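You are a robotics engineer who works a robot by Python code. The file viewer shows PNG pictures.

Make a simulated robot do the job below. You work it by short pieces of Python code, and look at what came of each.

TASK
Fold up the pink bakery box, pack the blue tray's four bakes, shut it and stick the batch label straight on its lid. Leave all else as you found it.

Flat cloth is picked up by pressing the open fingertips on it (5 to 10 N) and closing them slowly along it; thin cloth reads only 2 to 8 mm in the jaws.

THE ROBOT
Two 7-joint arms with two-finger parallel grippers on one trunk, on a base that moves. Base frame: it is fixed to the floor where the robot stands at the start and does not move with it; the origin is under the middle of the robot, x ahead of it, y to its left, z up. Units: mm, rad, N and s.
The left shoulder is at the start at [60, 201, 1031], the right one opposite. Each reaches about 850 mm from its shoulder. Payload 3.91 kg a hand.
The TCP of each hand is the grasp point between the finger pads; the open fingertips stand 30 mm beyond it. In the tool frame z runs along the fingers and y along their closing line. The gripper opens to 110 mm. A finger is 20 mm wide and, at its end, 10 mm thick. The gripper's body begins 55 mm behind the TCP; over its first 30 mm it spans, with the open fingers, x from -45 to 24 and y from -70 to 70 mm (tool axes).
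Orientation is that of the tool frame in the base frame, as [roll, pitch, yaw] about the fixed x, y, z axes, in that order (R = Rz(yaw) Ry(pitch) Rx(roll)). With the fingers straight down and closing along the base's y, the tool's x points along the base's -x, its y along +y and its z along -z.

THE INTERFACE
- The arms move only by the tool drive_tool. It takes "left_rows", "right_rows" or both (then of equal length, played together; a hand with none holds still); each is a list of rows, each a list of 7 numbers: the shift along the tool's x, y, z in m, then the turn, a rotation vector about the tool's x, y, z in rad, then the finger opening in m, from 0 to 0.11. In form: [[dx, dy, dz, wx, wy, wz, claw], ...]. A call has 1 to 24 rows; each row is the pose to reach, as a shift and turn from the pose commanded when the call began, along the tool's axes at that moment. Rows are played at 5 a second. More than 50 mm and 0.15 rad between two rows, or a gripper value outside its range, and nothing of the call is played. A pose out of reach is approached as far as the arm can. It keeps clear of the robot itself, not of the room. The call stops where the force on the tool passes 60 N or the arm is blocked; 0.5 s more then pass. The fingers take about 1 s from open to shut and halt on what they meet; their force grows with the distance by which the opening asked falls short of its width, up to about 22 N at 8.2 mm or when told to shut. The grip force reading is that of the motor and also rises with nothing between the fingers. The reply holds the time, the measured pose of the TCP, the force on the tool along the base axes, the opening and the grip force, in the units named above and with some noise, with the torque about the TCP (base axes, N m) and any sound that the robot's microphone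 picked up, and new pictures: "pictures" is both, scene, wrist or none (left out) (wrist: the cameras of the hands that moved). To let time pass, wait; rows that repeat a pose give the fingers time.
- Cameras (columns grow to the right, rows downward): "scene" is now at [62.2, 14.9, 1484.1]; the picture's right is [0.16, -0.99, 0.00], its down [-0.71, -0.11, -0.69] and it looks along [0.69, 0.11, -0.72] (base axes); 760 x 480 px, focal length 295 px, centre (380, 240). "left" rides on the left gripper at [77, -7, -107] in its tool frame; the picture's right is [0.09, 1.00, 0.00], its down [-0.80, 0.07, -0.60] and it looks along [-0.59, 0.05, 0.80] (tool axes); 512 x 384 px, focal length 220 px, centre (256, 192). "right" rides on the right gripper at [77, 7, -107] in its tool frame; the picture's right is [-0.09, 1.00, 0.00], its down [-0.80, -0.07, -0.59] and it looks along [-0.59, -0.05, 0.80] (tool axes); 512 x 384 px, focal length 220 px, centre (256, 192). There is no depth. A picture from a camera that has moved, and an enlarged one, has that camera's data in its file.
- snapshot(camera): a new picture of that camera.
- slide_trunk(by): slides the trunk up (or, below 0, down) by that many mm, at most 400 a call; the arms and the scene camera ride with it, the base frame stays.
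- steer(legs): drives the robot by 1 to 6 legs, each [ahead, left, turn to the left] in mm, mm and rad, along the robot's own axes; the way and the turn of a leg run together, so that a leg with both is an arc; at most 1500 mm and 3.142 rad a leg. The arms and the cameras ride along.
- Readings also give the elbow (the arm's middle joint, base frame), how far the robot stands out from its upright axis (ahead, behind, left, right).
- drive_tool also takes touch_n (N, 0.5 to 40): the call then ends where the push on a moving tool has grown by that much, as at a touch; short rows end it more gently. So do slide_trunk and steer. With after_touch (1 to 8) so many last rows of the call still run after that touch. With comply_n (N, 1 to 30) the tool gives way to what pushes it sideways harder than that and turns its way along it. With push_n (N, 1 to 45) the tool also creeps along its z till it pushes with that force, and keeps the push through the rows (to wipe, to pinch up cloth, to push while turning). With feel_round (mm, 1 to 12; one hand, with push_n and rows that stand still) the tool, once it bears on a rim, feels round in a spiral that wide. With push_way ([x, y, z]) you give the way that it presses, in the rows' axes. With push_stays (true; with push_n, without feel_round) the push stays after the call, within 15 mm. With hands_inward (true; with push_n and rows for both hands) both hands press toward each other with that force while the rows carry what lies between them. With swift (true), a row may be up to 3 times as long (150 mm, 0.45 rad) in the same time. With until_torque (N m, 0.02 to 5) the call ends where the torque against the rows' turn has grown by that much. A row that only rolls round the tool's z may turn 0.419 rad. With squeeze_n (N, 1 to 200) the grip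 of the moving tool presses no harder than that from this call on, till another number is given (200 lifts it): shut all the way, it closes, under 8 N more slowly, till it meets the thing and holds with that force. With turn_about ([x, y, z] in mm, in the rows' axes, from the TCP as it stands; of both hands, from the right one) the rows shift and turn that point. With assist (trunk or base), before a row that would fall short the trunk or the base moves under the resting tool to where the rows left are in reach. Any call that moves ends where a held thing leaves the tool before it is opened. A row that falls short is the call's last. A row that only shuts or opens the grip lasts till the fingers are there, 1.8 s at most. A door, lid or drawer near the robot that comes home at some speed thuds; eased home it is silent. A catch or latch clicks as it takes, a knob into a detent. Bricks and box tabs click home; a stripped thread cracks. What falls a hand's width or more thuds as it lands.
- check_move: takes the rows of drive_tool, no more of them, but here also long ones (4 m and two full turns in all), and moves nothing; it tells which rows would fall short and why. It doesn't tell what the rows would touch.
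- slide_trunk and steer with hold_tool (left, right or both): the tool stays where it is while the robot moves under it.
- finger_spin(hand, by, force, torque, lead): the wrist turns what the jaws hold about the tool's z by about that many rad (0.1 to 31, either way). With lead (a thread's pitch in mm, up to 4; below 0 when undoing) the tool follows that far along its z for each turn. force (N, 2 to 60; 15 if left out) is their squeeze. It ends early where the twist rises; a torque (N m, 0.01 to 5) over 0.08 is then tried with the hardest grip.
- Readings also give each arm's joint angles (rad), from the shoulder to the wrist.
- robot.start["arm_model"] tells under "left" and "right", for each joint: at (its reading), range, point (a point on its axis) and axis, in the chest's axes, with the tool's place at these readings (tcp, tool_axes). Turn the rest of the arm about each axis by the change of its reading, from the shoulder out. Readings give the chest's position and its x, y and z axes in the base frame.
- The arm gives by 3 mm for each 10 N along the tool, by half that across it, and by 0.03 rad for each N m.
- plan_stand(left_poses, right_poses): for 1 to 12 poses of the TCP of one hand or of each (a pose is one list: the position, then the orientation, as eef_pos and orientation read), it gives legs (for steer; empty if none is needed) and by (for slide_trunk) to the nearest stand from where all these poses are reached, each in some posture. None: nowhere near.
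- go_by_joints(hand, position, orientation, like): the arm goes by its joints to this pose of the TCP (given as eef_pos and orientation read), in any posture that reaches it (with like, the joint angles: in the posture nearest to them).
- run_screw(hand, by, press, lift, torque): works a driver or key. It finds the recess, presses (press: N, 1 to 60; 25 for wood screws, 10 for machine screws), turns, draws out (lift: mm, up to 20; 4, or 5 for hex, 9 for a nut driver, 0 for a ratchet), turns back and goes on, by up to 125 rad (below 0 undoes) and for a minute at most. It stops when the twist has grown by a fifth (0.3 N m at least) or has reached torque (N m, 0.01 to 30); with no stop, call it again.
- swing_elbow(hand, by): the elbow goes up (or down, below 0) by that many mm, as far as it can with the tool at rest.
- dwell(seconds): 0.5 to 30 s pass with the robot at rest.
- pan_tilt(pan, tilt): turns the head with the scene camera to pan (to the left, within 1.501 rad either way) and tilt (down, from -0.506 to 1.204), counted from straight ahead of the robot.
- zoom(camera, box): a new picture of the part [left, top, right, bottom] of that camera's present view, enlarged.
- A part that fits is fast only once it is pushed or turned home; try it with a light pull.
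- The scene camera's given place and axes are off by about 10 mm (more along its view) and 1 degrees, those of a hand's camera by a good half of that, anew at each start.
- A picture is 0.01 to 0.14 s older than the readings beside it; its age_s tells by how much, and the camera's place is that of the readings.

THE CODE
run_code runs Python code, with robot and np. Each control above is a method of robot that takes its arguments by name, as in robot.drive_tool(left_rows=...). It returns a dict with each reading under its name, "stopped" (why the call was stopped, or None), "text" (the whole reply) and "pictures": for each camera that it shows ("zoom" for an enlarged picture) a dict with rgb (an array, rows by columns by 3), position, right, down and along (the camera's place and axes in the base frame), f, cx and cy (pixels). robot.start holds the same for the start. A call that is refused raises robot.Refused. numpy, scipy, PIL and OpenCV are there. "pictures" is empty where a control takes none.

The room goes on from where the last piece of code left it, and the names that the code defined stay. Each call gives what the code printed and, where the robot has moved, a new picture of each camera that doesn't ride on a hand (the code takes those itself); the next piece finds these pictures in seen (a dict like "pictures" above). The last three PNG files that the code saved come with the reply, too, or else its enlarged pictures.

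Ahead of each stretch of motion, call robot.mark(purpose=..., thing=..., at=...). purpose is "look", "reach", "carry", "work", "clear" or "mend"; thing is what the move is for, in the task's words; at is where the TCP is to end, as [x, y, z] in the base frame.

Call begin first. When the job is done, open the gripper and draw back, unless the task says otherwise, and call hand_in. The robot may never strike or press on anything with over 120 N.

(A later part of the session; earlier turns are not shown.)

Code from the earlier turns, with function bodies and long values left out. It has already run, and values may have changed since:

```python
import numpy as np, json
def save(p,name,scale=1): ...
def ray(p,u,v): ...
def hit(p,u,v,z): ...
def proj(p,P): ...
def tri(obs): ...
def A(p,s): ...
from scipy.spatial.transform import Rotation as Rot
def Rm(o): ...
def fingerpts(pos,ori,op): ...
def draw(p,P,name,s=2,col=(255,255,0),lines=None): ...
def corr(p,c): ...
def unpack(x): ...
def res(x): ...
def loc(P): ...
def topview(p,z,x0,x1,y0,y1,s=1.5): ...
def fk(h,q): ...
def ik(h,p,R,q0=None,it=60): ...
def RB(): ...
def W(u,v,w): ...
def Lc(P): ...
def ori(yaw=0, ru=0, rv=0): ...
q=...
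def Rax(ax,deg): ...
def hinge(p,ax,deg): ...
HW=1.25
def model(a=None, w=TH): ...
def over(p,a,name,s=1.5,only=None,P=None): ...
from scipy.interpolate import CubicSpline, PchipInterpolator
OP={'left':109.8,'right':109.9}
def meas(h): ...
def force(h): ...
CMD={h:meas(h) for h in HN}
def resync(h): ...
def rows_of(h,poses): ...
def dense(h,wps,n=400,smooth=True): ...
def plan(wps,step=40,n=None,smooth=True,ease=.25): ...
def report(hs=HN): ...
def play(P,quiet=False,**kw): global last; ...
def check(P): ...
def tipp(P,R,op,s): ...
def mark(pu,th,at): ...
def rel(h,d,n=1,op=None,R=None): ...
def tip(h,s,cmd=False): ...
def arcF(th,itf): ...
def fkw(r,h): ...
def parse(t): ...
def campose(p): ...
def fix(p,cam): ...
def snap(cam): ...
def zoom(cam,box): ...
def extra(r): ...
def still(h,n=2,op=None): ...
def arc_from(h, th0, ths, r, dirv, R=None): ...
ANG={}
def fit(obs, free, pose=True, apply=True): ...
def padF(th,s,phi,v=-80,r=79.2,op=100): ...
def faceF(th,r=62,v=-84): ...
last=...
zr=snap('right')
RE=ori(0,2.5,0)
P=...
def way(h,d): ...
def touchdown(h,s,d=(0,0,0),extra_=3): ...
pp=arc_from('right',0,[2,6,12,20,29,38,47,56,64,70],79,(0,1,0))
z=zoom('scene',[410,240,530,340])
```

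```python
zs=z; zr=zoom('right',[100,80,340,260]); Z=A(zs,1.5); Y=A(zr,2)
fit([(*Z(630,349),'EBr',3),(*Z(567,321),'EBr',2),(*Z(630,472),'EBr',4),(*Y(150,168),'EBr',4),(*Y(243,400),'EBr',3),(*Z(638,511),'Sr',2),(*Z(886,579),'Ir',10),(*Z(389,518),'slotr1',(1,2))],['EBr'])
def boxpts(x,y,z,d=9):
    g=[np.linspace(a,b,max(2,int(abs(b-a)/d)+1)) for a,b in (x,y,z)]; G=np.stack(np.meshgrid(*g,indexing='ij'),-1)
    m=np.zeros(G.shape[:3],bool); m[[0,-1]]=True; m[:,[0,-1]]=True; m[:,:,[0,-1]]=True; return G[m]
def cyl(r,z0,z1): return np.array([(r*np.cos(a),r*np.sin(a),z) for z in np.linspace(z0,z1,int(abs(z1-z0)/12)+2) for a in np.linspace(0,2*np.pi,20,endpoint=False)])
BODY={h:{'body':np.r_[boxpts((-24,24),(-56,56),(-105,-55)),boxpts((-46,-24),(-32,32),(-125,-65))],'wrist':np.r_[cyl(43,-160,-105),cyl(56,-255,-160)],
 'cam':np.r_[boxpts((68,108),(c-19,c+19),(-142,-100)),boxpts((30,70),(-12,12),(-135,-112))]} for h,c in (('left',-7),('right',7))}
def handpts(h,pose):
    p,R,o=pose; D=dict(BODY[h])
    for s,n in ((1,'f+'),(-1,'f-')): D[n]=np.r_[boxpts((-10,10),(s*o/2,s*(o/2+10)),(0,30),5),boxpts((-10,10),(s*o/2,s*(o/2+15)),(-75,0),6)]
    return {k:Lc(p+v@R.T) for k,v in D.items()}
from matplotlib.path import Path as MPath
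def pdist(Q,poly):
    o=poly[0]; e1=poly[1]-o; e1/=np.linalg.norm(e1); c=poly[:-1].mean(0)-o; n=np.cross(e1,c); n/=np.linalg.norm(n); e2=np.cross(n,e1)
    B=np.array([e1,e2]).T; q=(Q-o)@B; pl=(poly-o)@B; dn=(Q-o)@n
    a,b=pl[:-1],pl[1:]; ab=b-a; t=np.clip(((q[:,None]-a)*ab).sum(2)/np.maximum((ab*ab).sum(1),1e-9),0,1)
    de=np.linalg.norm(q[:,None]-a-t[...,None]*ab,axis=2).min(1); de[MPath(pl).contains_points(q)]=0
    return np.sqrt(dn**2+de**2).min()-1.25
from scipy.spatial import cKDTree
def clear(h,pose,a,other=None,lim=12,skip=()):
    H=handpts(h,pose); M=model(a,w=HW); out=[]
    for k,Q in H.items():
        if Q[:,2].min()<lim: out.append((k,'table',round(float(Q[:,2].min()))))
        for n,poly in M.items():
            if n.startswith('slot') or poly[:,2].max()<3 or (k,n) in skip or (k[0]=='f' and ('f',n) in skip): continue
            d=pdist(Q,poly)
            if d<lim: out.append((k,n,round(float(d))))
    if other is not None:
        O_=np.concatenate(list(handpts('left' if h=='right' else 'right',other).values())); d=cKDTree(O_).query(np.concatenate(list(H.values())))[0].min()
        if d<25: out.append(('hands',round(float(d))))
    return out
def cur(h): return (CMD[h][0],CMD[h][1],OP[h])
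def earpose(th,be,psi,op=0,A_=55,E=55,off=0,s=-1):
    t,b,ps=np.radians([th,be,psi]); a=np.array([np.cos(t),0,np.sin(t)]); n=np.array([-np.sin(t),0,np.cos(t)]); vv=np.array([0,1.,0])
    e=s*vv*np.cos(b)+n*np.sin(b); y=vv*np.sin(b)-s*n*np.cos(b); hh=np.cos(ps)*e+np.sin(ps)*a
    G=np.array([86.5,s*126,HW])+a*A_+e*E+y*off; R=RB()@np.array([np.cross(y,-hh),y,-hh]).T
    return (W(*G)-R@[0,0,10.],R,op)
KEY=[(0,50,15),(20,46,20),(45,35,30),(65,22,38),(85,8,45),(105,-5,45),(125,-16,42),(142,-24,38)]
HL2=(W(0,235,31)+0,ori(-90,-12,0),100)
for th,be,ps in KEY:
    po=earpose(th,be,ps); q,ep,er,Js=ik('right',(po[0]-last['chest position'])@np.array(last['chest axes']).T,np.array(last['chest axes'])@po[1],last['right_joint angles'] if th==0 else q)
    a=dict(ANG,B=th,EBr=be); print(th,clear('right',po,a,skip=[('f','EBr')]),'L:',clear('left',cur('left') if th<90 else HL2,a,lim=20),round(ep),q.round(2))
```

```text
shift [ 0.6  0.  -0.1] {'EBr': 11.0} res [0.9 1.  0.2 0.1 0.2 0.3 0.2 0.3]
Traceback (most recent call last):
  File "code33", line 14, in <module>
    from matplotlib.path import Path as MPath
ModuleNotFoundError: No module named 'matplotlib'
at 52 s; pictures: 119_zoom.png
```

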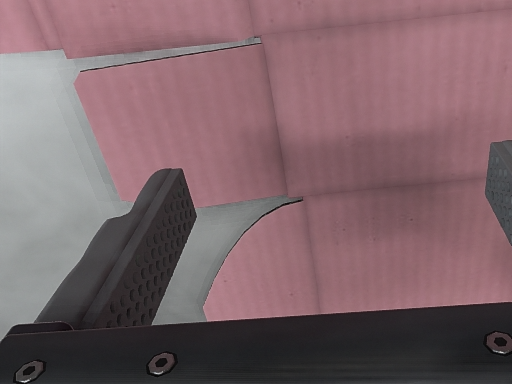

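```python
def inpoly(q,pl):
    a,b=pl[:-1],pl[1:]; x,y=q[:,0:1],q[:,1:2]
    c=((a[:,1]>y)!=(b[:,1]>y))&(x<(b[:,0]-a[:,0])*(y-a[:,1])/(b[:,1]-a[:,1]+1e-12)+a[:,0]); return c.sum(1)%2==1
def pdist(Q,poly):
    o=poly[0]; e1=poly[1]-o; e1=e1/np.linalg.norm(e1); c=poly[:-1].mean(0)-o; n=np.cross(e1,c); n/=np.linalg.norm(n); e2=np.cross(n,e1)
    B=np.array([e1,e2]).T; q=(Q-o)@B; pl=(poly-o)@B; dn=(Q-o)@n
    a,b=pl[:-1],pl[1:]; ab=b-a; t=np.clip(((q[:,None]-a)*ab).sum(2)/np.maximum((ab*ab).sum(1),1e-9),0,1)
    de=np.linalg.norm(q[:,None]-a-t[...,None]*ab,axis=2).min(1); de[inpoly(q,pl)]=0
    return np.sqrt(dn**2+de**2).min()-1.25
from scipy.spatial import cKDTree
def clear(h,pose,a,other=None,lim=12,skip=()):
    H=handpts(h,pose); M=model(a,w=HW); out=[]
    for k,Q in H.items():
        if Q[:,2].min()<lim: out.append((k,'table',round(float(Q[:,2].min()))))
        for n,poly in M.items():
            if n.startswith('slot') or poly[:,2].max()<3 or (k,n) in skip or (k[0]=='f' and ('f',n) in skip): continue
            d=pdist(Q,poly)
            if d<lim: out.append((k,n,round(float(d))))
    if other is not None:
        O_=np.concatenate(list(handpts('left' if h=='right' else 'right',other).values())); d=cKDTree(O_).query(np.concatenate(list(H.values())))[0].min()
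        if d<25: out.append(('hands',round(float(d))))
    return out
def cur(h): return (CMD[h][0],CMD[h][1],OP[h])
def ikw(h,po,q=None):
    Ax=np.array(last['chest axes']); return ik(h,Ax@(po[0]-last['chest position']),Ax@po[1],last[h+'_joint angles'] if q is None else q)
def earpose(th,be,psi,op=0,A_=55,E=55,off=0,s=-1):
    t,b,ps=np.radians([th,be,psi]); a=np.array([np.cos(t),0,np.sin(t)]); n=np.array([-np.sin(t),0,np.cos(t)]); vv=np.array([0,1.,0])
    e=s*vv*np.cos(b)+n*np.sin(b); y=vv*np.sin(b)-s*n*np.cos(b); hh=np.cos(ps)*e+np.sin(ps)*a
    G=np.array([86.5,s*126,HW])+a*A_+e*E+y*off; R=RB()@np.array([np.cross(y,-hh),y,-hh]).T
    return (W(*G)-R@[0,0,10.],R,op)
KEY=[(0,50,15),(20,46,20),(45,35,30),(65,22,38),(85,8,45),(105,-5,45),(125,-16,42),(142,-24,38)]
HL2=(W(0,235,31)+0,ori(-90,-12,0),100)
for th,be,ps in KEY:
    po=earpose(th,be,ps); q,ep,er,Js=ikw('right',po,None if th==0 else q)
    a=dict(ANG,B=th,EBr=be); print(th,clear('right',po,a,skip=[('f','EBr')]),'L:',clear('left',cur('left') if th<90 else HL2,a,lim=20),round(ep),q.round(2))
```

```text
0 [] L: [('f+', 'table', -10), ('f-', 'table', -10)] 0 [ 0.22  1.11  0.23  1.01  0.13  1.28 -0.12]
20 [] L: [('f+', 'table', -10), ('f-', 'table', -10)] 0 [ 0.31  0.95  0.31  1.31  0.13  0.99 -0.37]
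45 [] L: [('f+', 'table', -10), ('f-', 'table', -10)] 0 [ 0.47  0.89  0.47  1.5   0.11  0.83 -0.78]
65 [] L: [('f+', 'table', -10), ('f-', 'table', -10)] 0 [ 0.58  0.91  0.58  1.55  0.03  0.79 -1.14]
85 [] L: [('f+', 'table', -10), ('f-', 'table', -10)] 0 [ 0.63  0.9   0.66  1.61 -0.1   0.73 -1.44]
105 [] L: [('f+', 'table', 0), ('f-', 'table', 0)] 0 [ 0.73  0.91  0.77  1.72 -0.22  0.59 -1.77]
125 [] L: [('body', 'Wl', 17), ('f+', 'table', 0), ('f+', 'EBl', 19), ('f-', 'table', 0)] 0 [ 0.84  0.93  0.86  1.83 -0.36  0.44 -2.06]
142 [] L: [('body', 'Wl', 15), ('f+', 'table', 0), ('f+', 'EBl', 16), ('f-', 'table', 0)] 0 [ 0.91  0.95  0.91  1.93 -0.49  0.32 -2.26]
at 52 s; pictures: none, as the robot has not moved
```

```python
def under(be,s,bh,psi,op,u=None):
    R=earpose(0,bh,psi)[1]; b=np.radians(be); eh=np.array([0,-np.cos(np.radians(bh)),np.sin(np.radians(bh))])
    Cn=np.array([136 if u is None else u,-126-79*np.cos(b)-1.25*np.sin(b),HW+79*np.sin(b)-1.25*np.cos(b)])
    return tipp(W(*(Cn-s*eh)),R,op,-1)
Rin=earpose(0,70,4)[1]
P=plan({'right':[tipp(W(128,-205,48),earpose(0,78,2)[1],70,-1),tipp(W(132,-213,22),Rin,54,-1),tipp(W(132,-210,8),Rin,50,-1)]},step=25)
mark('reach','pink bakery box back ear',earpose(0,50,15)[0]); resync('right')
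play(P); print(tip('right',-1))
z=zoom('right',[130,100,330,250]); over(z,ANG,'a.png',2,only=['EBr','B','Sr'])
```

```text
t 54.2 stopped: None
  right loc [ 135.2 -198.    42.5] F [ 0.3  0.5 -0.8] T [-0.01  0.01 -0.02] op 50.6 g 0.1 cmd-meas [-1.1  1.3  2.2]
[ 133.186 -211.184    5.801]
at 54 s; pictures: scene, a.png
```

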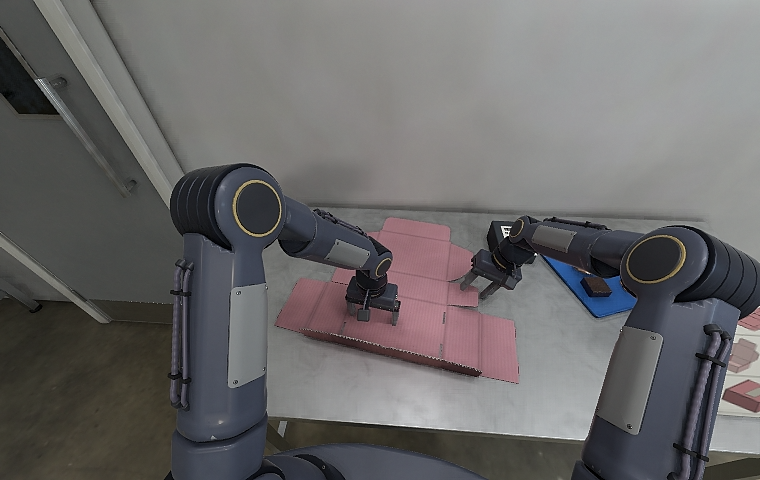

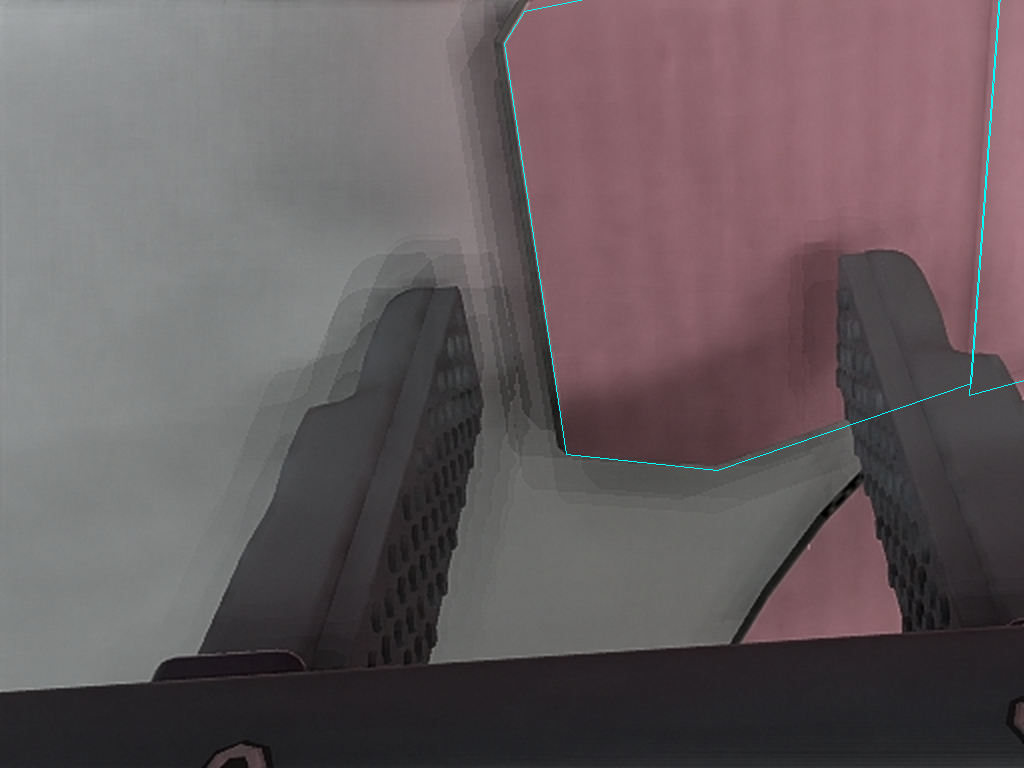

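```python
resync('right')
pp=[under(11,9,70,4,50,133),under(15,9.5,68,5,48,133),under(21,11,64,7,45,134),under(28,15,60,9,40,134),under(35,22,57,11,33,135),under(42,32,53,13,22,135),under(47,40,51,14,12,136),earpose(0,50,15,0)]
play({'right':pp+[pp[-1]]*2},squeeze_n=16)
ANG['EBr']=50
z=zoom('right',[150,90,370,255]); over(z,ANG,'a.png',2,only=['EBr','B','Sr'])
z=zoom('scene',[410,240,530,340]); over(z,ANG,'b.png',1.5)
```

```text
t 57.1 stopped: None
  | left_mean force: [-3.05, 4.25, 42.03]
  | right_mean force: [-0.39, -1.02, -0.66]
  right loc [ 145.  -168.3   50.5] F [-0.5 -2.4 -0.2] T [ 0.07 -0.05  0.14] op 2.9 g 14.1 cmd-meas [-0.9  0.7  0.3]
at 57 s; pictures: scene, a.png, b.png
```

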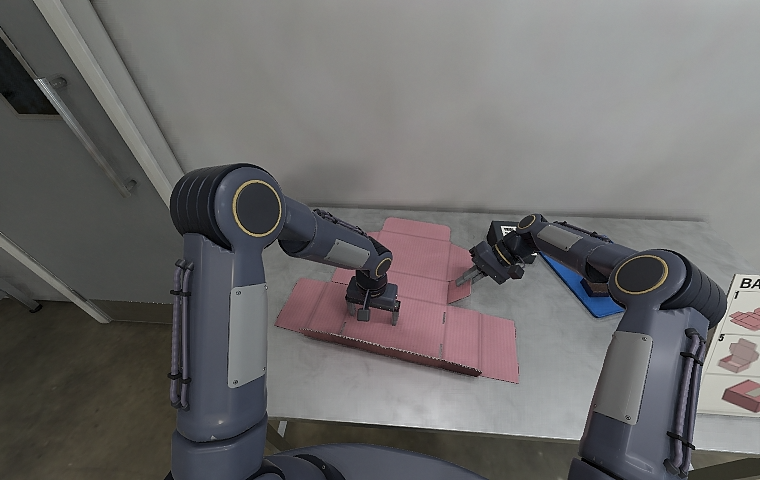

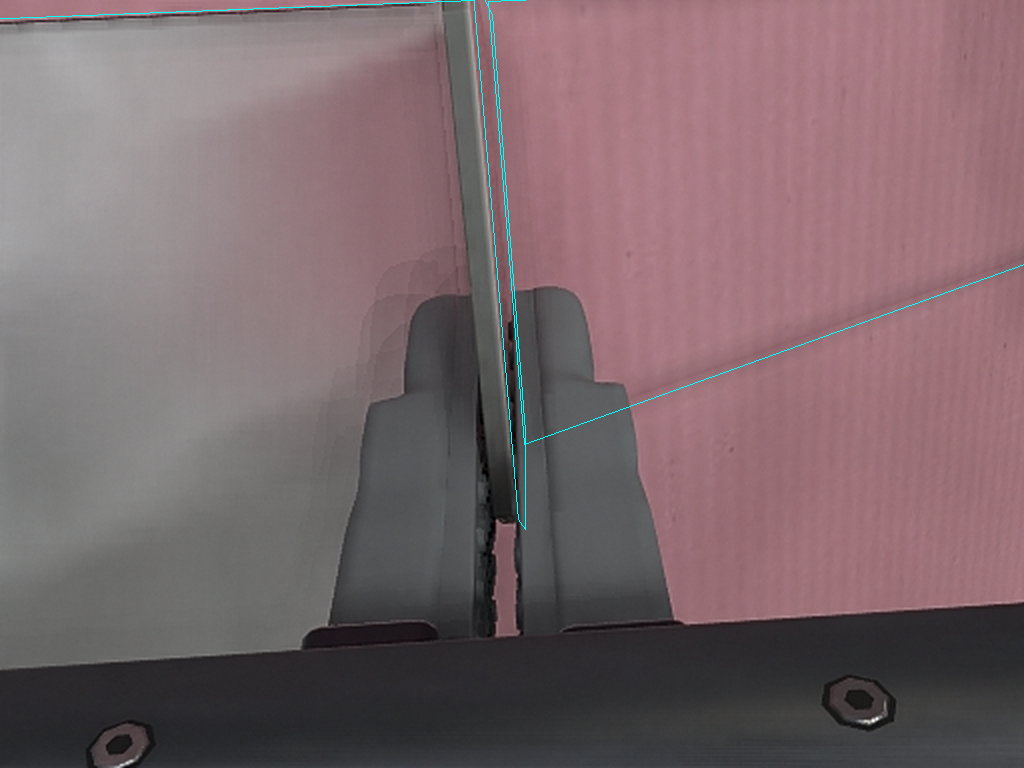

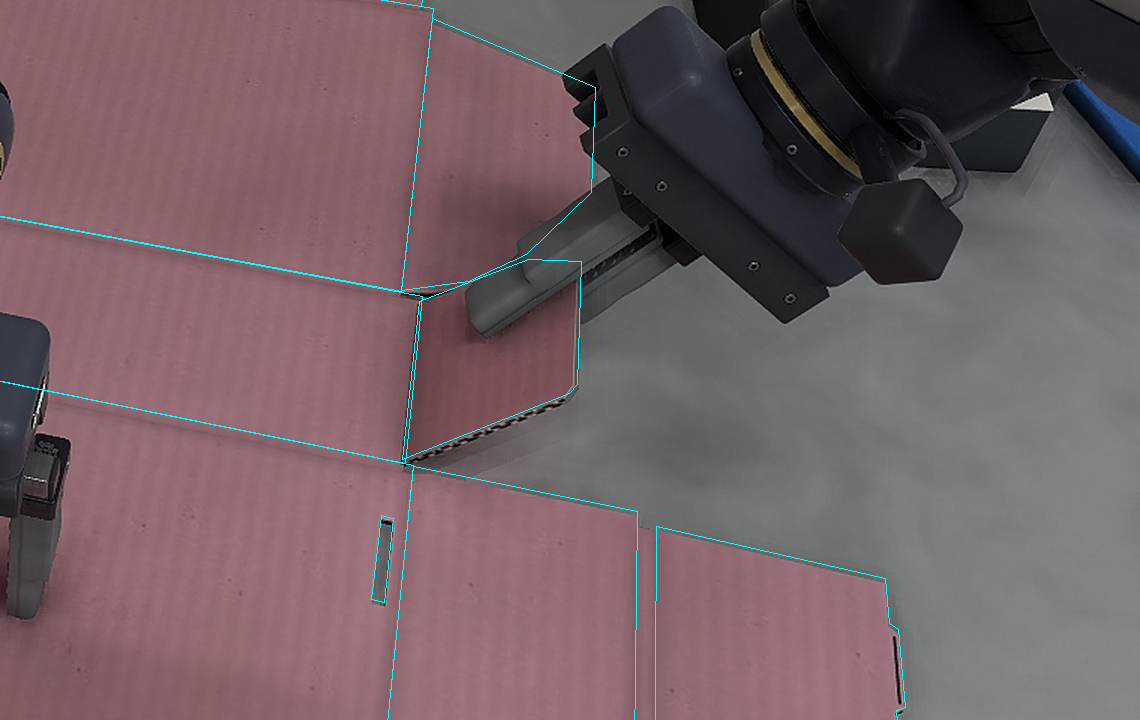

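```python
KA=np.array(KEY,float)
def ep(th): return earpose(th,np.interp(th,KA[:,0],KA[:,1]),np.interp(th,KA[:,0],KA[:,2]))
pp=[ep(th) for th in (2,6,12,19,27,35,43,51,59,66,73,79,83,85)]
check({'right':pp}); mark('work','pink bakery box back wall',pp[-1][0])
play({'right':pp}); report(['left'])
a=dict(ANG,B=85,EBr=8)
z=zoom('scene',[290,150,550,400]); over(z,a,'a.png',1.5)
over(snap('right'),a,'b.png',2)
```

```text
14 rows; every row is in reach
Traceback (most recent call last):
  File "code37", line 6, in <module>
    play({'right':pp}); report(['left'])
    ~~~~^^^^^^^^^^^^^^
  File "code14", line 44, in play
    last=robot.drive_tool(**a,**kw); LOG.append(last['text'])
Refused: row 9 steps farther than a row can; nothing moved
at 57 s; pictures: scene
```

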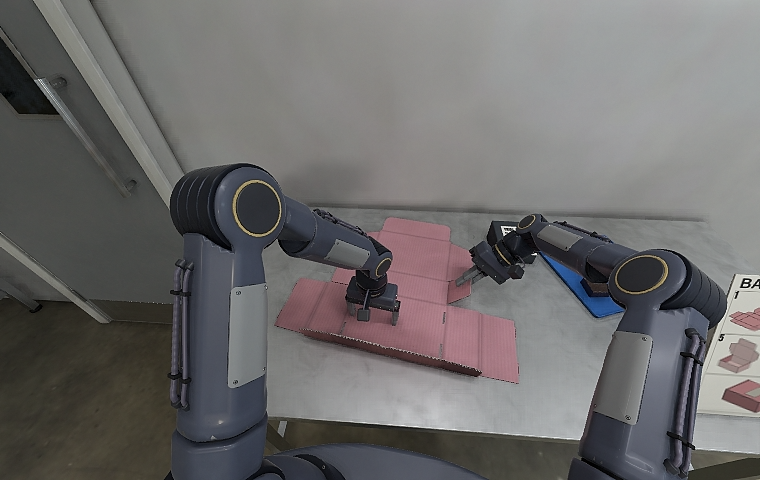

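```python
def easeS(a,b,n,e=.4):
    x=np.arange(1,n+1)/n; return a+(b-a)*(x-e*np.sin(2*np.pi*x)/(2*np.pi))
def maxstep(h,pp):
    q=[cur(h)]+pp; return max(np.linalg.norm(q[i+1][0]-q[i][0]) for i in range(len(pp))),max(Rot.from_matrix(q[i][1].T@q[i+1][1]).magnitude() for i in range(len(pp)))
pp=[ep(th) for th in easeS(0,85,17)]; print(maxstep('right',pp))
mark('work','pink bakery box back wall',pp[-1][0])
play({'right':pp}); report(['left'])
a=dict(ANG,B=85,EBr=8)
z=zoom('scene',[290,150,550,400]); over(z,a,'a.png',1.5)
over(snap('right'),a,'b.png',2)
```

```text
(np.float64(6.499252789276182), 0.12863773388001654)
t 60.8 stopped: None
  right loc [  83.  -189.    66.4] F [-0.7 -4.2  3.4] T [ 0.29  0.33 -0.04] op 7.0 g 13.4 cmd-meas [ 0.3  1.5 -2.6]
  left loc [ 0.1 54.1 31.7] F [-2.7  4.4 39.3] T [0.11 0.12 0.12] op 99.6 g 0.0 cmd-meas [  0.1   0.  -11.9]
at 61 s; pictures: scene, a.png, b.png
```

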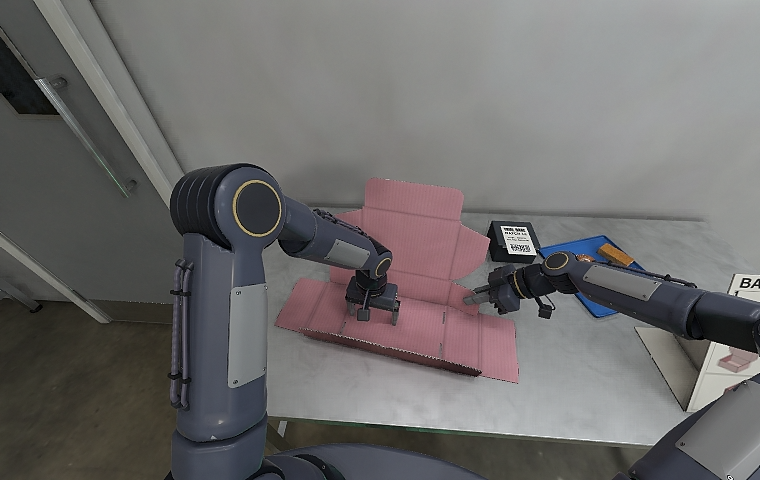

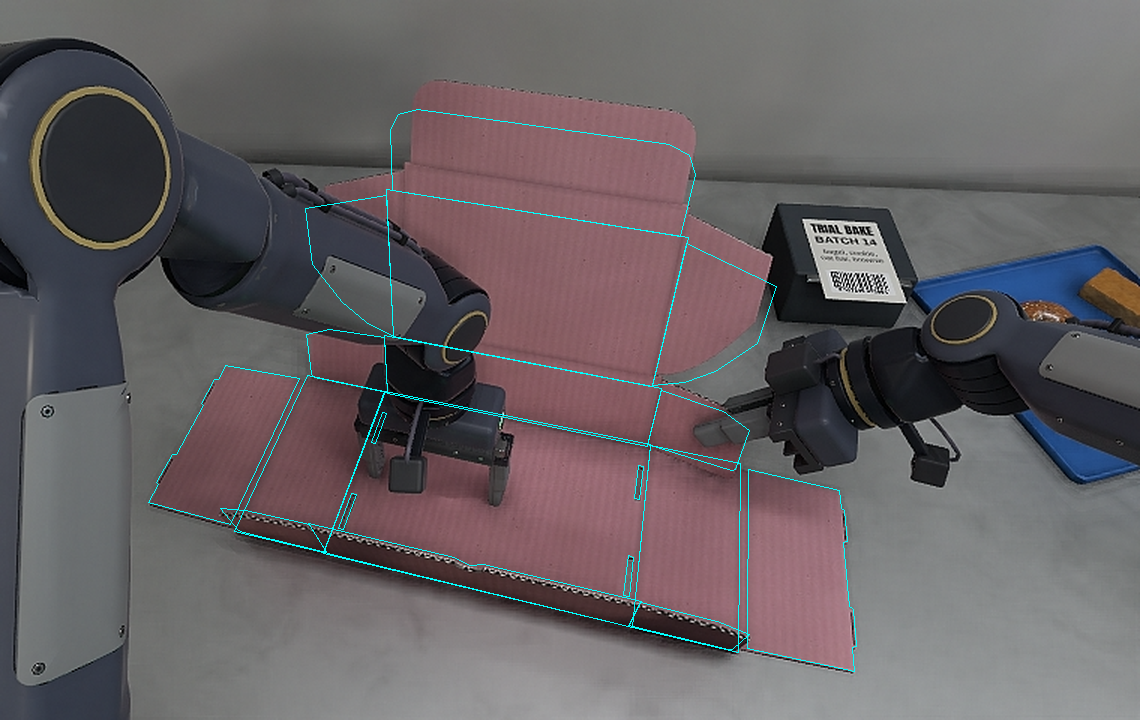

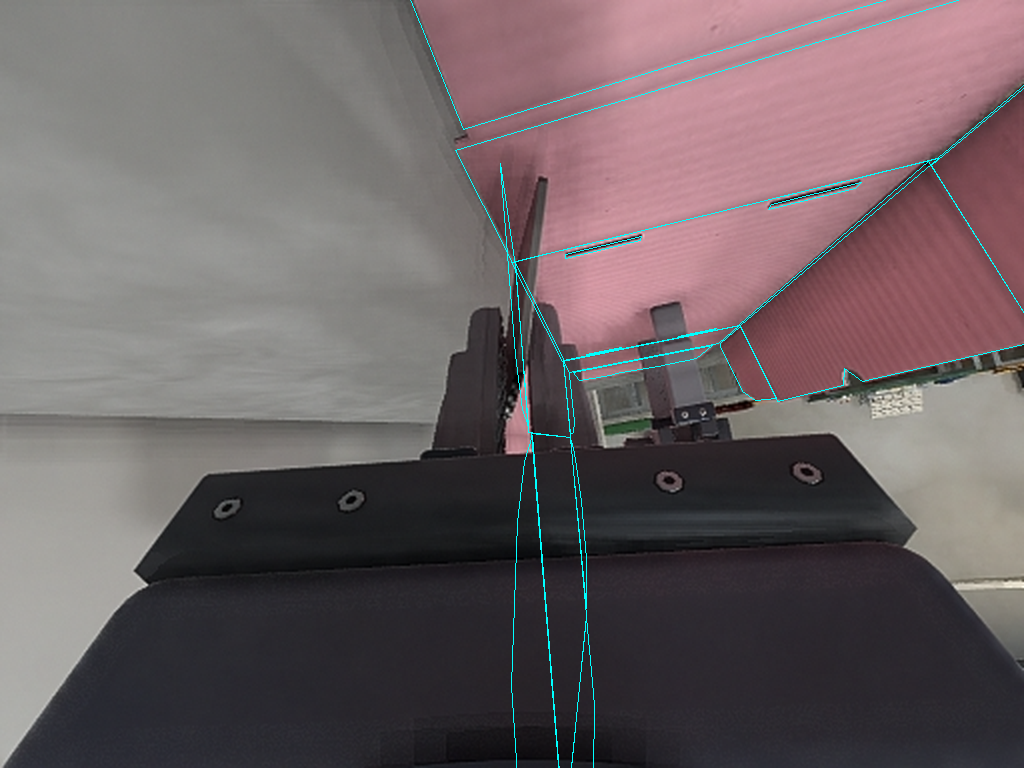

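```python
zr=snap('right'); Z=A(z,1.5); Y=A(zr,2)
fit([(*Z(688,207),'L',1),(*Z(406,162),'L',2),(*Z(770,254),'Wr',4),(*Z(663,378),'B',1),(*Y(541,179),'EBr',5),(*Z(853,670),'Ir',1),(*Z(150,503),'Il',1),(*Z(840,490),'Ir',10)],['B','L','EBr'])
HL2=(W(0,238,38),ori(-90,-10,0),100)
P=plan({'left':[(W(0,62,52),ori(-3),100),(W(-2,150,66),ori(-45,-5,0),100),(W(0,232,52),ori(-87,-10,0),100),HL2]},step=38)
for po in P['left'][::2]: print(clear('left',po,ANG,cur('right'),lim=10),end=' ')
check(P)
```

```text
shift [0.4 0.2 0.1] {'B': 75.2, 'L': -2.9, 'EBr': 17.9} res [2.3 1.6 2.3 0.7 0.9 0.8 1.3 0.7]
[] [] [] [] [] [] [] [] [('f+', 'table', 7), ('f-', 'table', 7)] 17 rows; every row is in reach
at 61 s; pictures: scene
```

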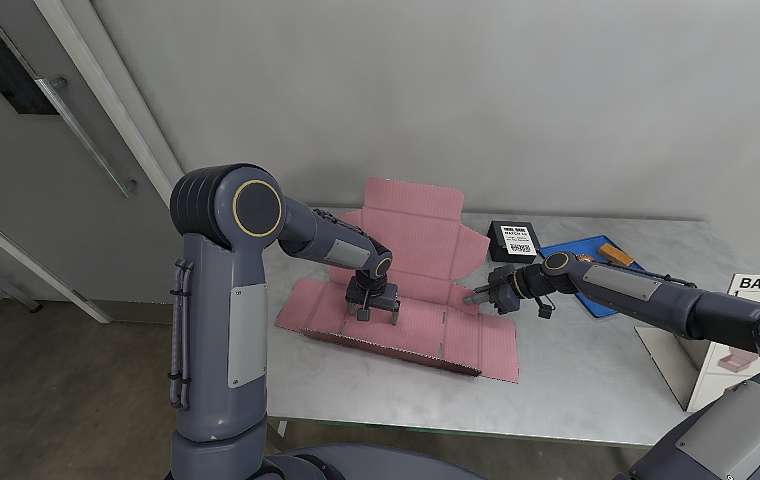

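```python
play({'right':still('right',1)},squeeze_n=200,quiet=True)
mark('reach','pink bakery box (hold the left panel)',HL2[0])
play(P); resync('left')
mark('work','pink bakery box (hold the left panel)',W(0,238,32))
play({'left':still('left',2)},push_n=35,push_stays=True); report(['right'])
z=zoom('scene',[260,150,550,400]); over(z,ANG,'a.png',1.5)
```

```text
t 65.5 stopped: None
  left loc [  1.  239.5  34.7] F [-1.   0.2  0.5] T [-0.01  0.02 -0.01] op 100.0 g 0.0 cmd-meas [-1.  -1.5  3.3]
t 66.1 stopped: None
  | left_mean force: [-1.67, 2.8, 12.57]
  | right_mean force: [0.48, -0.03, 0.15]
  left loc [  0.7 238.8  32.7] F [-3.8  4.1 26.1] T [ 0.26 -0.06  0.  ] op 99.1 g 0.1 cmd-meas [ 0.6 -1.3 -7.8]
  right loc [  83.2 -186.9   66.1] F [ 1.7 -0.1  0.4] T [ 0.16  0.18 -0.11] op 2.6 g 22.3 cmd-meas [-0.5 -1.  -2.3]
at 66 s; pictures: scene, a.png
```

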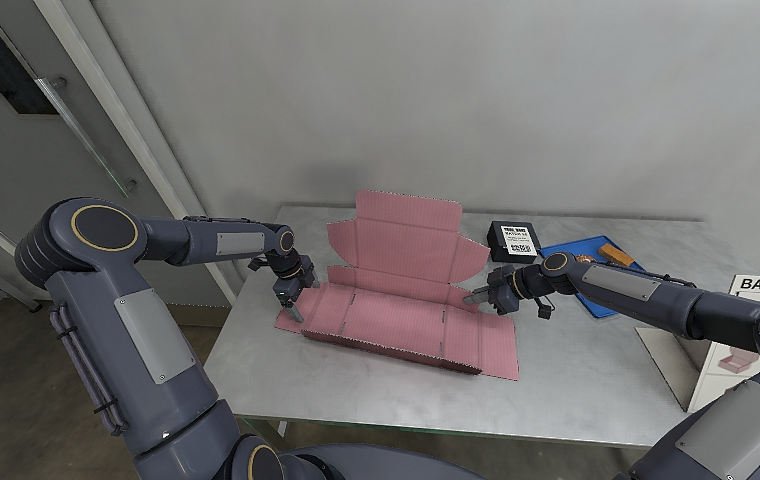

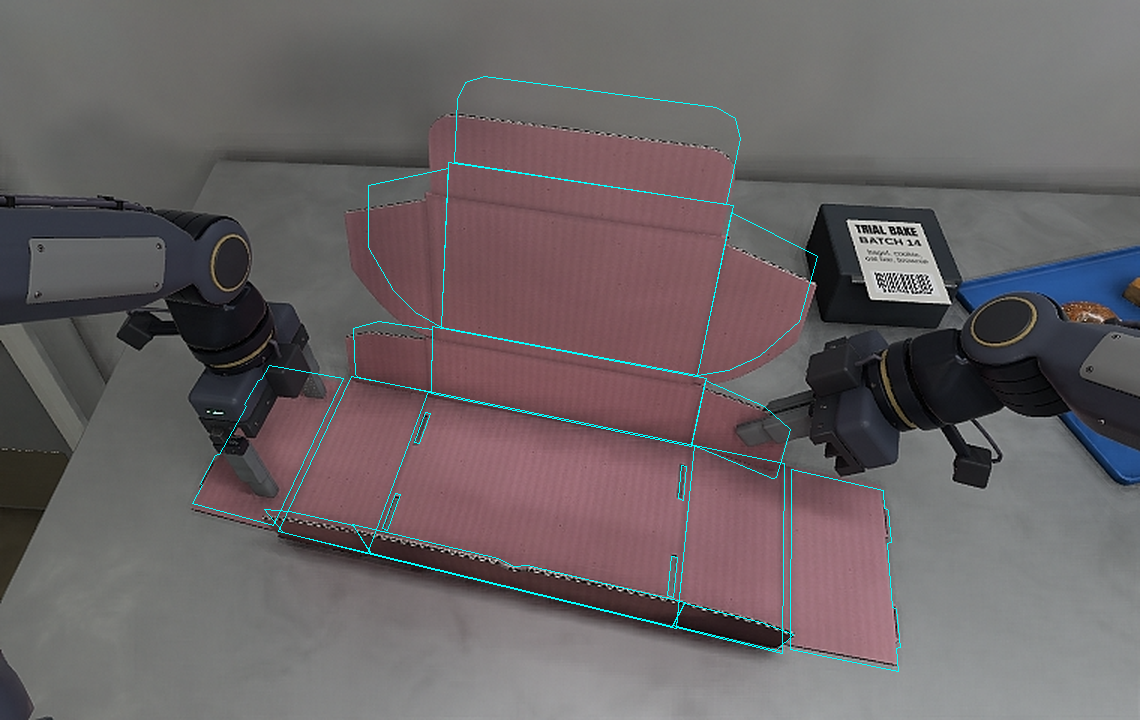

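```python
Z=A(z,1.5)
fit([(*Z(727,236),'L',1),(*Z(426,192),'L',2),(*Z(815,283),'Wr',4),(*Z(346,211),'Wl',4),(*Z(898,666),'Ir',1),(*Z(191,509),'Il',1),(*Z(884,487),'Ir',10),(*Z(348,336),'EBl',3)],['B','L'])
pp=[ep(th) for th in easeS(85,140,12)]; print(maxstep('right',pp))
for th in (110,140): print(clear('left',(meas('left')[0],meas('left')[1],100),dict(ANG,B=th),lim=15))
mark('work','pink bakery box back wall',pp[-1][0])
play({'right':pp+[pp[-1]]}); report(['left'])
a=dict(ANG,B=140,EBr=-23)
z=zoom('scene',[260,200,550,440]); over(z,a,'a.png',1.5)
over(snap('right'),a,'b.png',2)
```

```text
shift [-0.6  0.6  0.9] {'B': 81.8, 'L': 4.6} res [1.6 0.6 2.1 0.2 0.6 0.8 3.1 0.7]
(np.float64(3.3727240898501463), 0.12537076533134497)
[('f+', 'table', 1), ('f-', 'table', 2)]
[('f+', 'table', 1), ('f-', 'table', 2)]
t 68.8 stopped: None
  right loc [  55.8 -185.9   61.8] F [ 2.3 -2.8 -1. ] T [-0.34  0.28 -0.41] op 2.5 g 22.2 cmd-meas [-0.4  2.1 -2.3]
  left loc [  5.4 238.   32.5] F [-7.8  7.1 34.7] T [ 0.38 -0.07  0.  ] op 99.1 g 0.1 cmd-meas [ 0.4 -1.  -7.6]
at 69 s; pictures: scene, a.png, b.png
```

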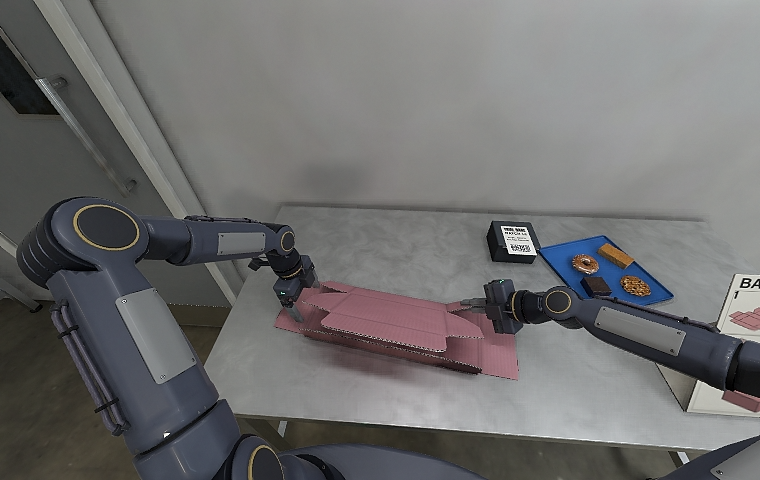

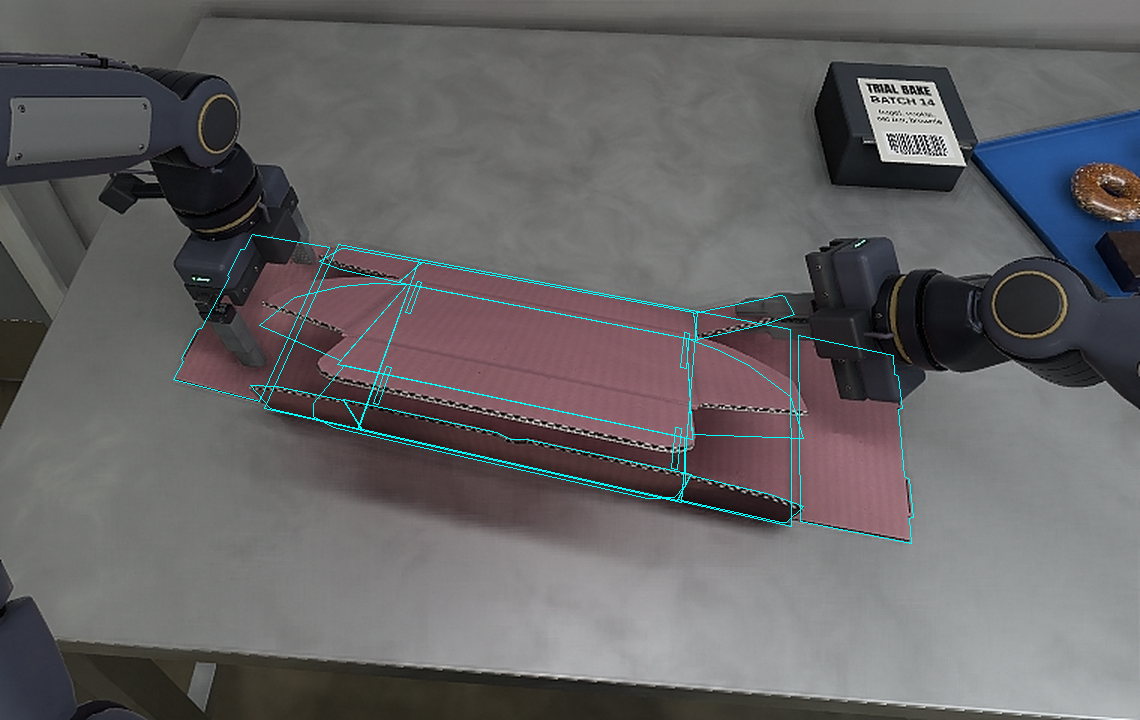

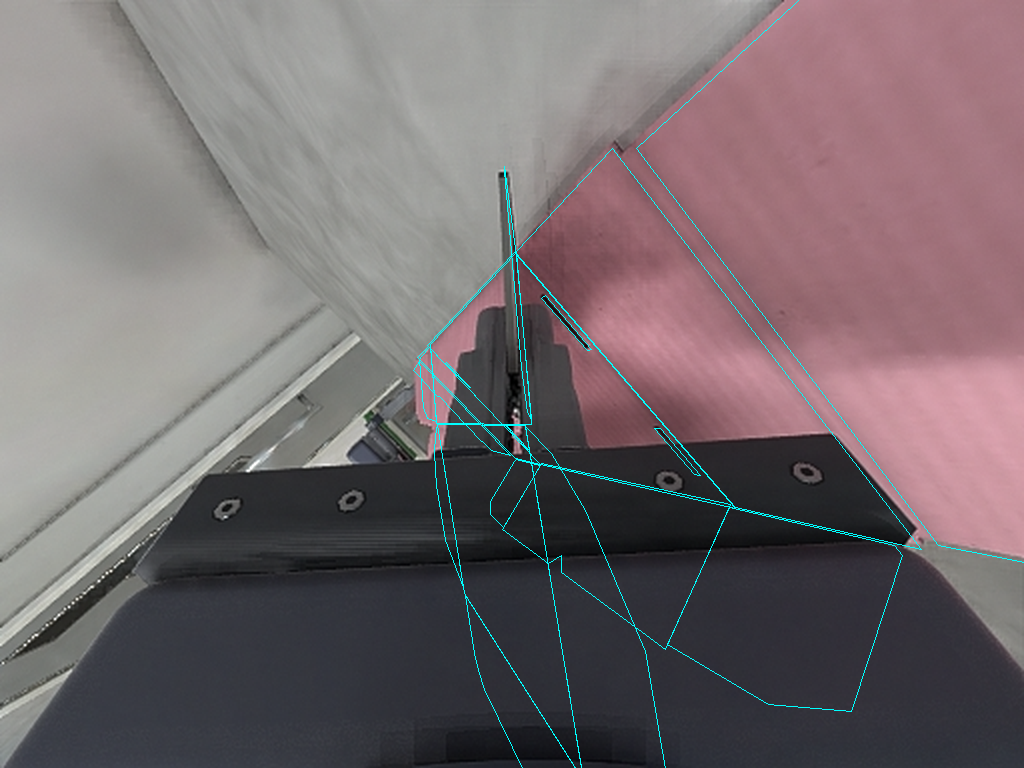

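```python
def keypath(K,fn,step=.125,ease=.3):
    K=np.array(K,float); t=np.arange(len(K)); f=PchipInterpolator(t,K); s=np.linspace(0,t[-1],300); ps=[fn(*k) for k in f(s)]
    c=np.r_[0,np.cumsum([max(Rot.from_matrix(ps[i][1].T@ps[i+1][1]).magnitude(),np.linalg.norm(ps[i][0]-ps[i+1][0])/330)+1e-9 for i in range(len(ps)-1)])]
    n=int(np.ceil(c[-1]*(1+ease)/step)); ks=f(np.interp(easeS(0,c[-1],n,ease),c,s)); return [fn(*k) for k in ks],ks
p1=[earpose(144,-25,37),earpose(147,-27,36),earpose(147,-27,36)]
p2,k2=keypath([(147,-27,36),(125,-16,42),(100,0,45),(87,25,48),(84,50,56),(84,80,66),(84,110,66),(84,146,56)],earpose,step=.145,ease=.15)
q=None
for po,k in list(zip(p2,k2))[::2]+[(p2[-1],k2[-1])]:
    q,e_,er,Js=ikw('right',po,q); print(k.round(),clear('right',po,dict(ANG,B=k[0],L=0,EBr=k[1]),skip=[('f','EBr')]),round(e_),q.round(1))
print(clear('right',p1[-1],dict(ANG,B=147,L=0,EBr=-27),skip=[('f','EBr')]),len(p2)); check({'right':p1+p2})
```

```text
[141. -24.  38.] [] 0 [ 0.9  1.   0.9  1.9 -0.5  0.4 -2.2]
[129. -18.  41.] [] 0 [ 0.9  1.   0.9  1.8 -0.4  0.4 -2.1]
[118. -12.  43.] [] 0 [ 0.8  0.9  0.9  1.8 -0.3  0.5 -2. ]
[106.  -5.  44.] [] 0 [ 0.7  0.9  0.8  1.7 -0.2  0.6 -1.8]
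[96.  6. 46.] [] 0 [ 0.7  0.9  0.7  1.7 -0.2  0.6 -1.6]
[89. 19. 47.] [] 0 [ 0.6  0.8  0.6  1.8 -0.1  0.5 -1.3]
[85. 34. 50.] [] 0 [ 0.4  0.7  0.4  1.9 -0.   0.3 -1. ]
[84. 49. 56.] [] 0 [-0.   0.6  0.   2.   0.   0.2 -0.6]
[84. 65. 62.] [] 0 [-0.5  0.7 -0.4  2.   0.1  0.2 -0.3]
[84. 80. 66.] [] 0 [-0.8  0.8 -0.6  1.9  0.2  0.3  0. ]
[84. 95. 66.] [] 0 [-1.   0.9 -0.8  1.9  0.3  0.4  0.3]
[ 84. 109.  66.] [] 0 [-1.1  1.  -0.9  1.8  0.3  0.5  0.6]
[ 84. 122.  64.] [] 0 [-1.1  1.2 -1.   1.7  0.4  0.7  0.8]
[ 84. 135.  60.] [('body', 'L', 7)] 0 [-1.2  1.3 -1.1  1.6  0.4  0.8  1. ]
[ 84. 146.  56.] [('body', 'L', -1), ('f+', 'B', 10)] 0 [-1.2  1.5 -1.2  1.4  0.4  1.   1.3]
[ 84. 146.  56.] [('body', 'L', -1), ('f+', 'B', 10)] 0 [-1.2  1.5 -1.2  1.4  0.4  1.   1.3]
[] 29
32 rows; every row is in reach
at 69 s; pictures: scene
```

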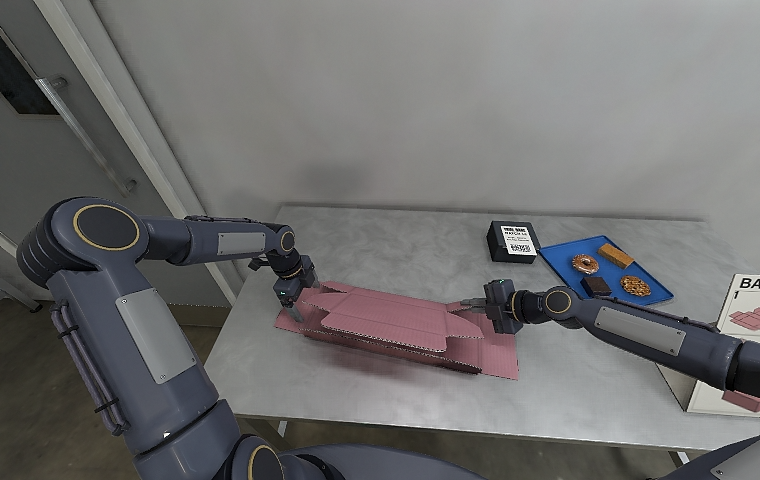

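```python
p2,k2=keypath([(147,-27,36),(125,-16,42),(100,0,45),(87,25,48),(84,50,56),(84,80,64)],earpose,step=.145,ease=.2)
mark('work','pink bakery box back wall and ear',p2[-1][0])
play({'right':p1+p2}); report(['left'])
a=dict(ANG,B=84,L=0,EBr=80)
z=zoom('scene',[260,150,550,400]); over(z,a,'a.png',1.5)
over(snap('right'),a,'b.png',2,only=['EBr','B','base','Sr'])
```

```text
t 74.6 stopped: None
  right loc [  35.  -135.2   73.6] F [ 3.5 -2.1  4.4] T [ 0.16 -0.39 -0.15] op 2.4 g 21.8 cmd-meas [ 0.  -1.1 -2.6]
  left loc [  6.  238.1  32.9] F [-5.9  5.1 34.7] T [ 0.32 -0.05  0.02] op 99.1 g 0.1 cmd-meas [-0.2 -1.1 -8. ]
at 75 s; pictures: scene, a.png, b.png
```

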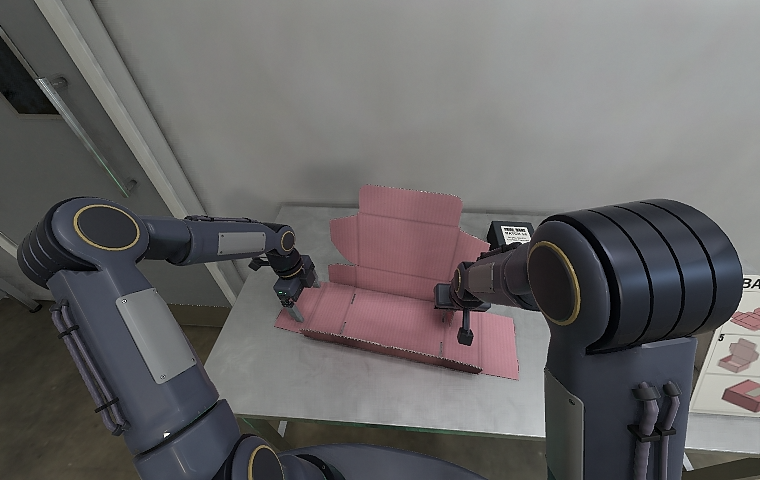

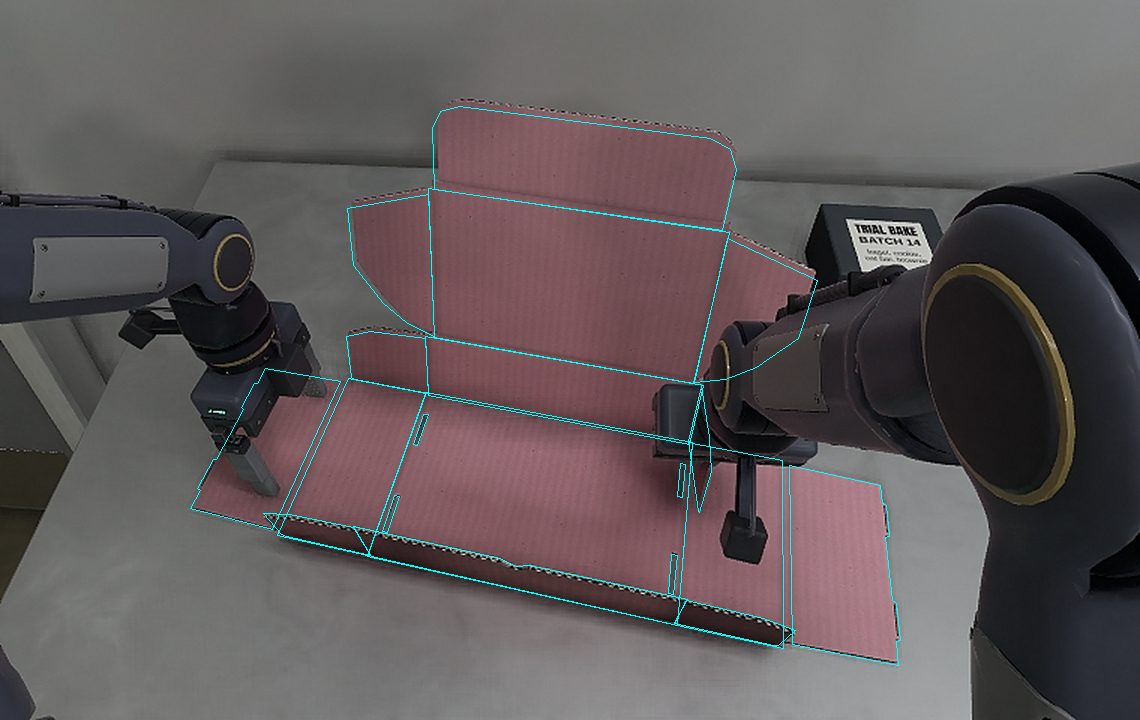

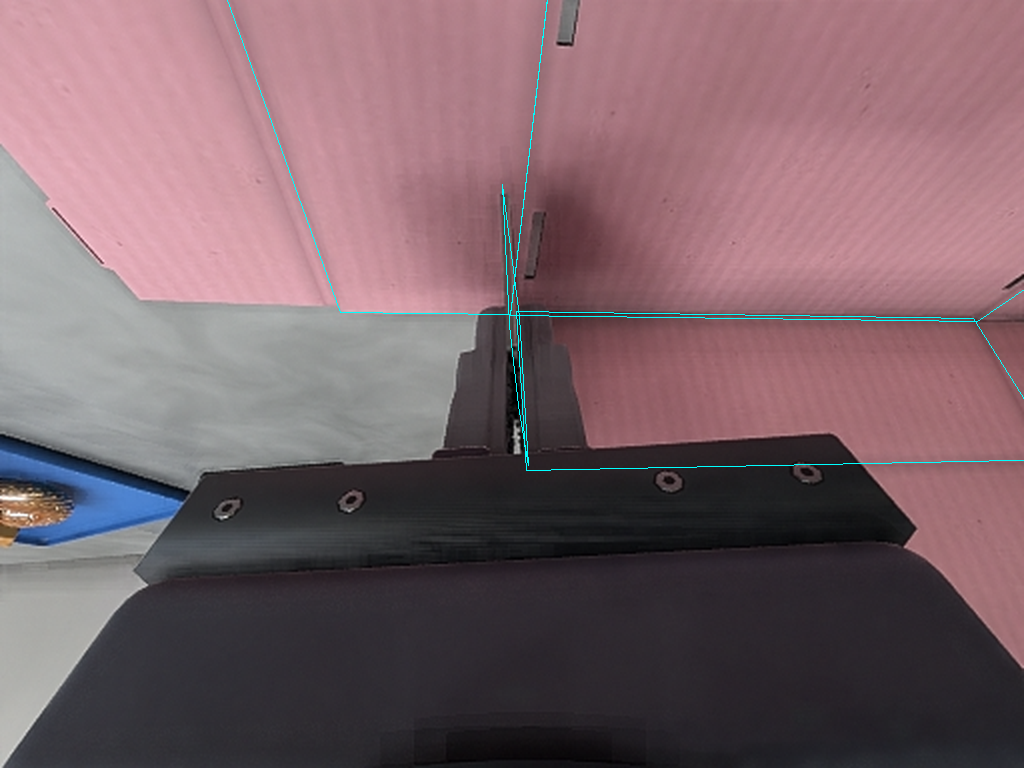

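```python
ANG.update(B=80,L=0)
p3,k3=keypath([(84,80,64),(84,110,61),(83,143,50)],earpose,step=.145,ease=.2)
print(clear('right',p3[-1],dict(ANG,B=83,EBr=143),skip=[('f','EBr')]))
p4,k4=keypath([(83,143,50,0,55),(82,120,56,6,55),(81,98,62,14,58),(80,84,68,24,72),(80,80,74,24,108)],lambda th,be,ps,op,A_:earpose(th,be,ps,op,A_=A_),step=.145,ease=.15)
for po,k in list(zip(p4,k4))[::2]: print(k.round(),clear('right',po,dict(ANG,B=k[0],EBr=k[1]),skip=[('f','EBr')]))
mark('work','pink bakery box back ear',p3[-1][0])
play({'right':p3},squeeze_n=14)
mark('clear','pink bakery box back ear',p4[-1][0])
play({'right':p4}); report(['left'])
a=dict(ANG,EBr=80)
z=zoom('scene',[260,150,550,400]); over(z,a,'a.png',1.5)
zr=snap('right'); over(zr,a,'b.png',2,only=['EBr','B','base','Sr'])
```

```text
[('body', 'L', 1), ('f+', 'B', 12)]
[ 83. 137.  51.   1.  55.] [('body', 'L', 10)]
[ 82. 124.  55.   5.  55.] []
[ 82. 109.  59.   9.  56.] []
[81. 94. 63. 16. 60.] []
[80. 83. 69. 24. 77.] []
t 77.6 stopped: None
  right loc [ 56.3 -73.7  69. ] F [-2.   1.  -0.9] T [ 0.17  0.16 -0.03] op 2.8 g 13.7 cmd-meas [ 1.1 -3.2 -1.1]
t 81.2 stopped: None
  right loc [  49.9 -135.3  126.1] F [-0.1 -0.1  0.5] T [-0.05 -0.01 -0.04] op 24.1 g 0.1 cmd-meas [ 1.1 -0.7  0.9]
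  left loc [  6.3 237.9  32.9] F [-3.5  3.9 34.6] T [0.23 0.01 0.13] op 99.1 g 0.0 cmd-meas [-0.4 -0.9 -8. ]
at 81 s; pictures: scene, a.png, b.png
```

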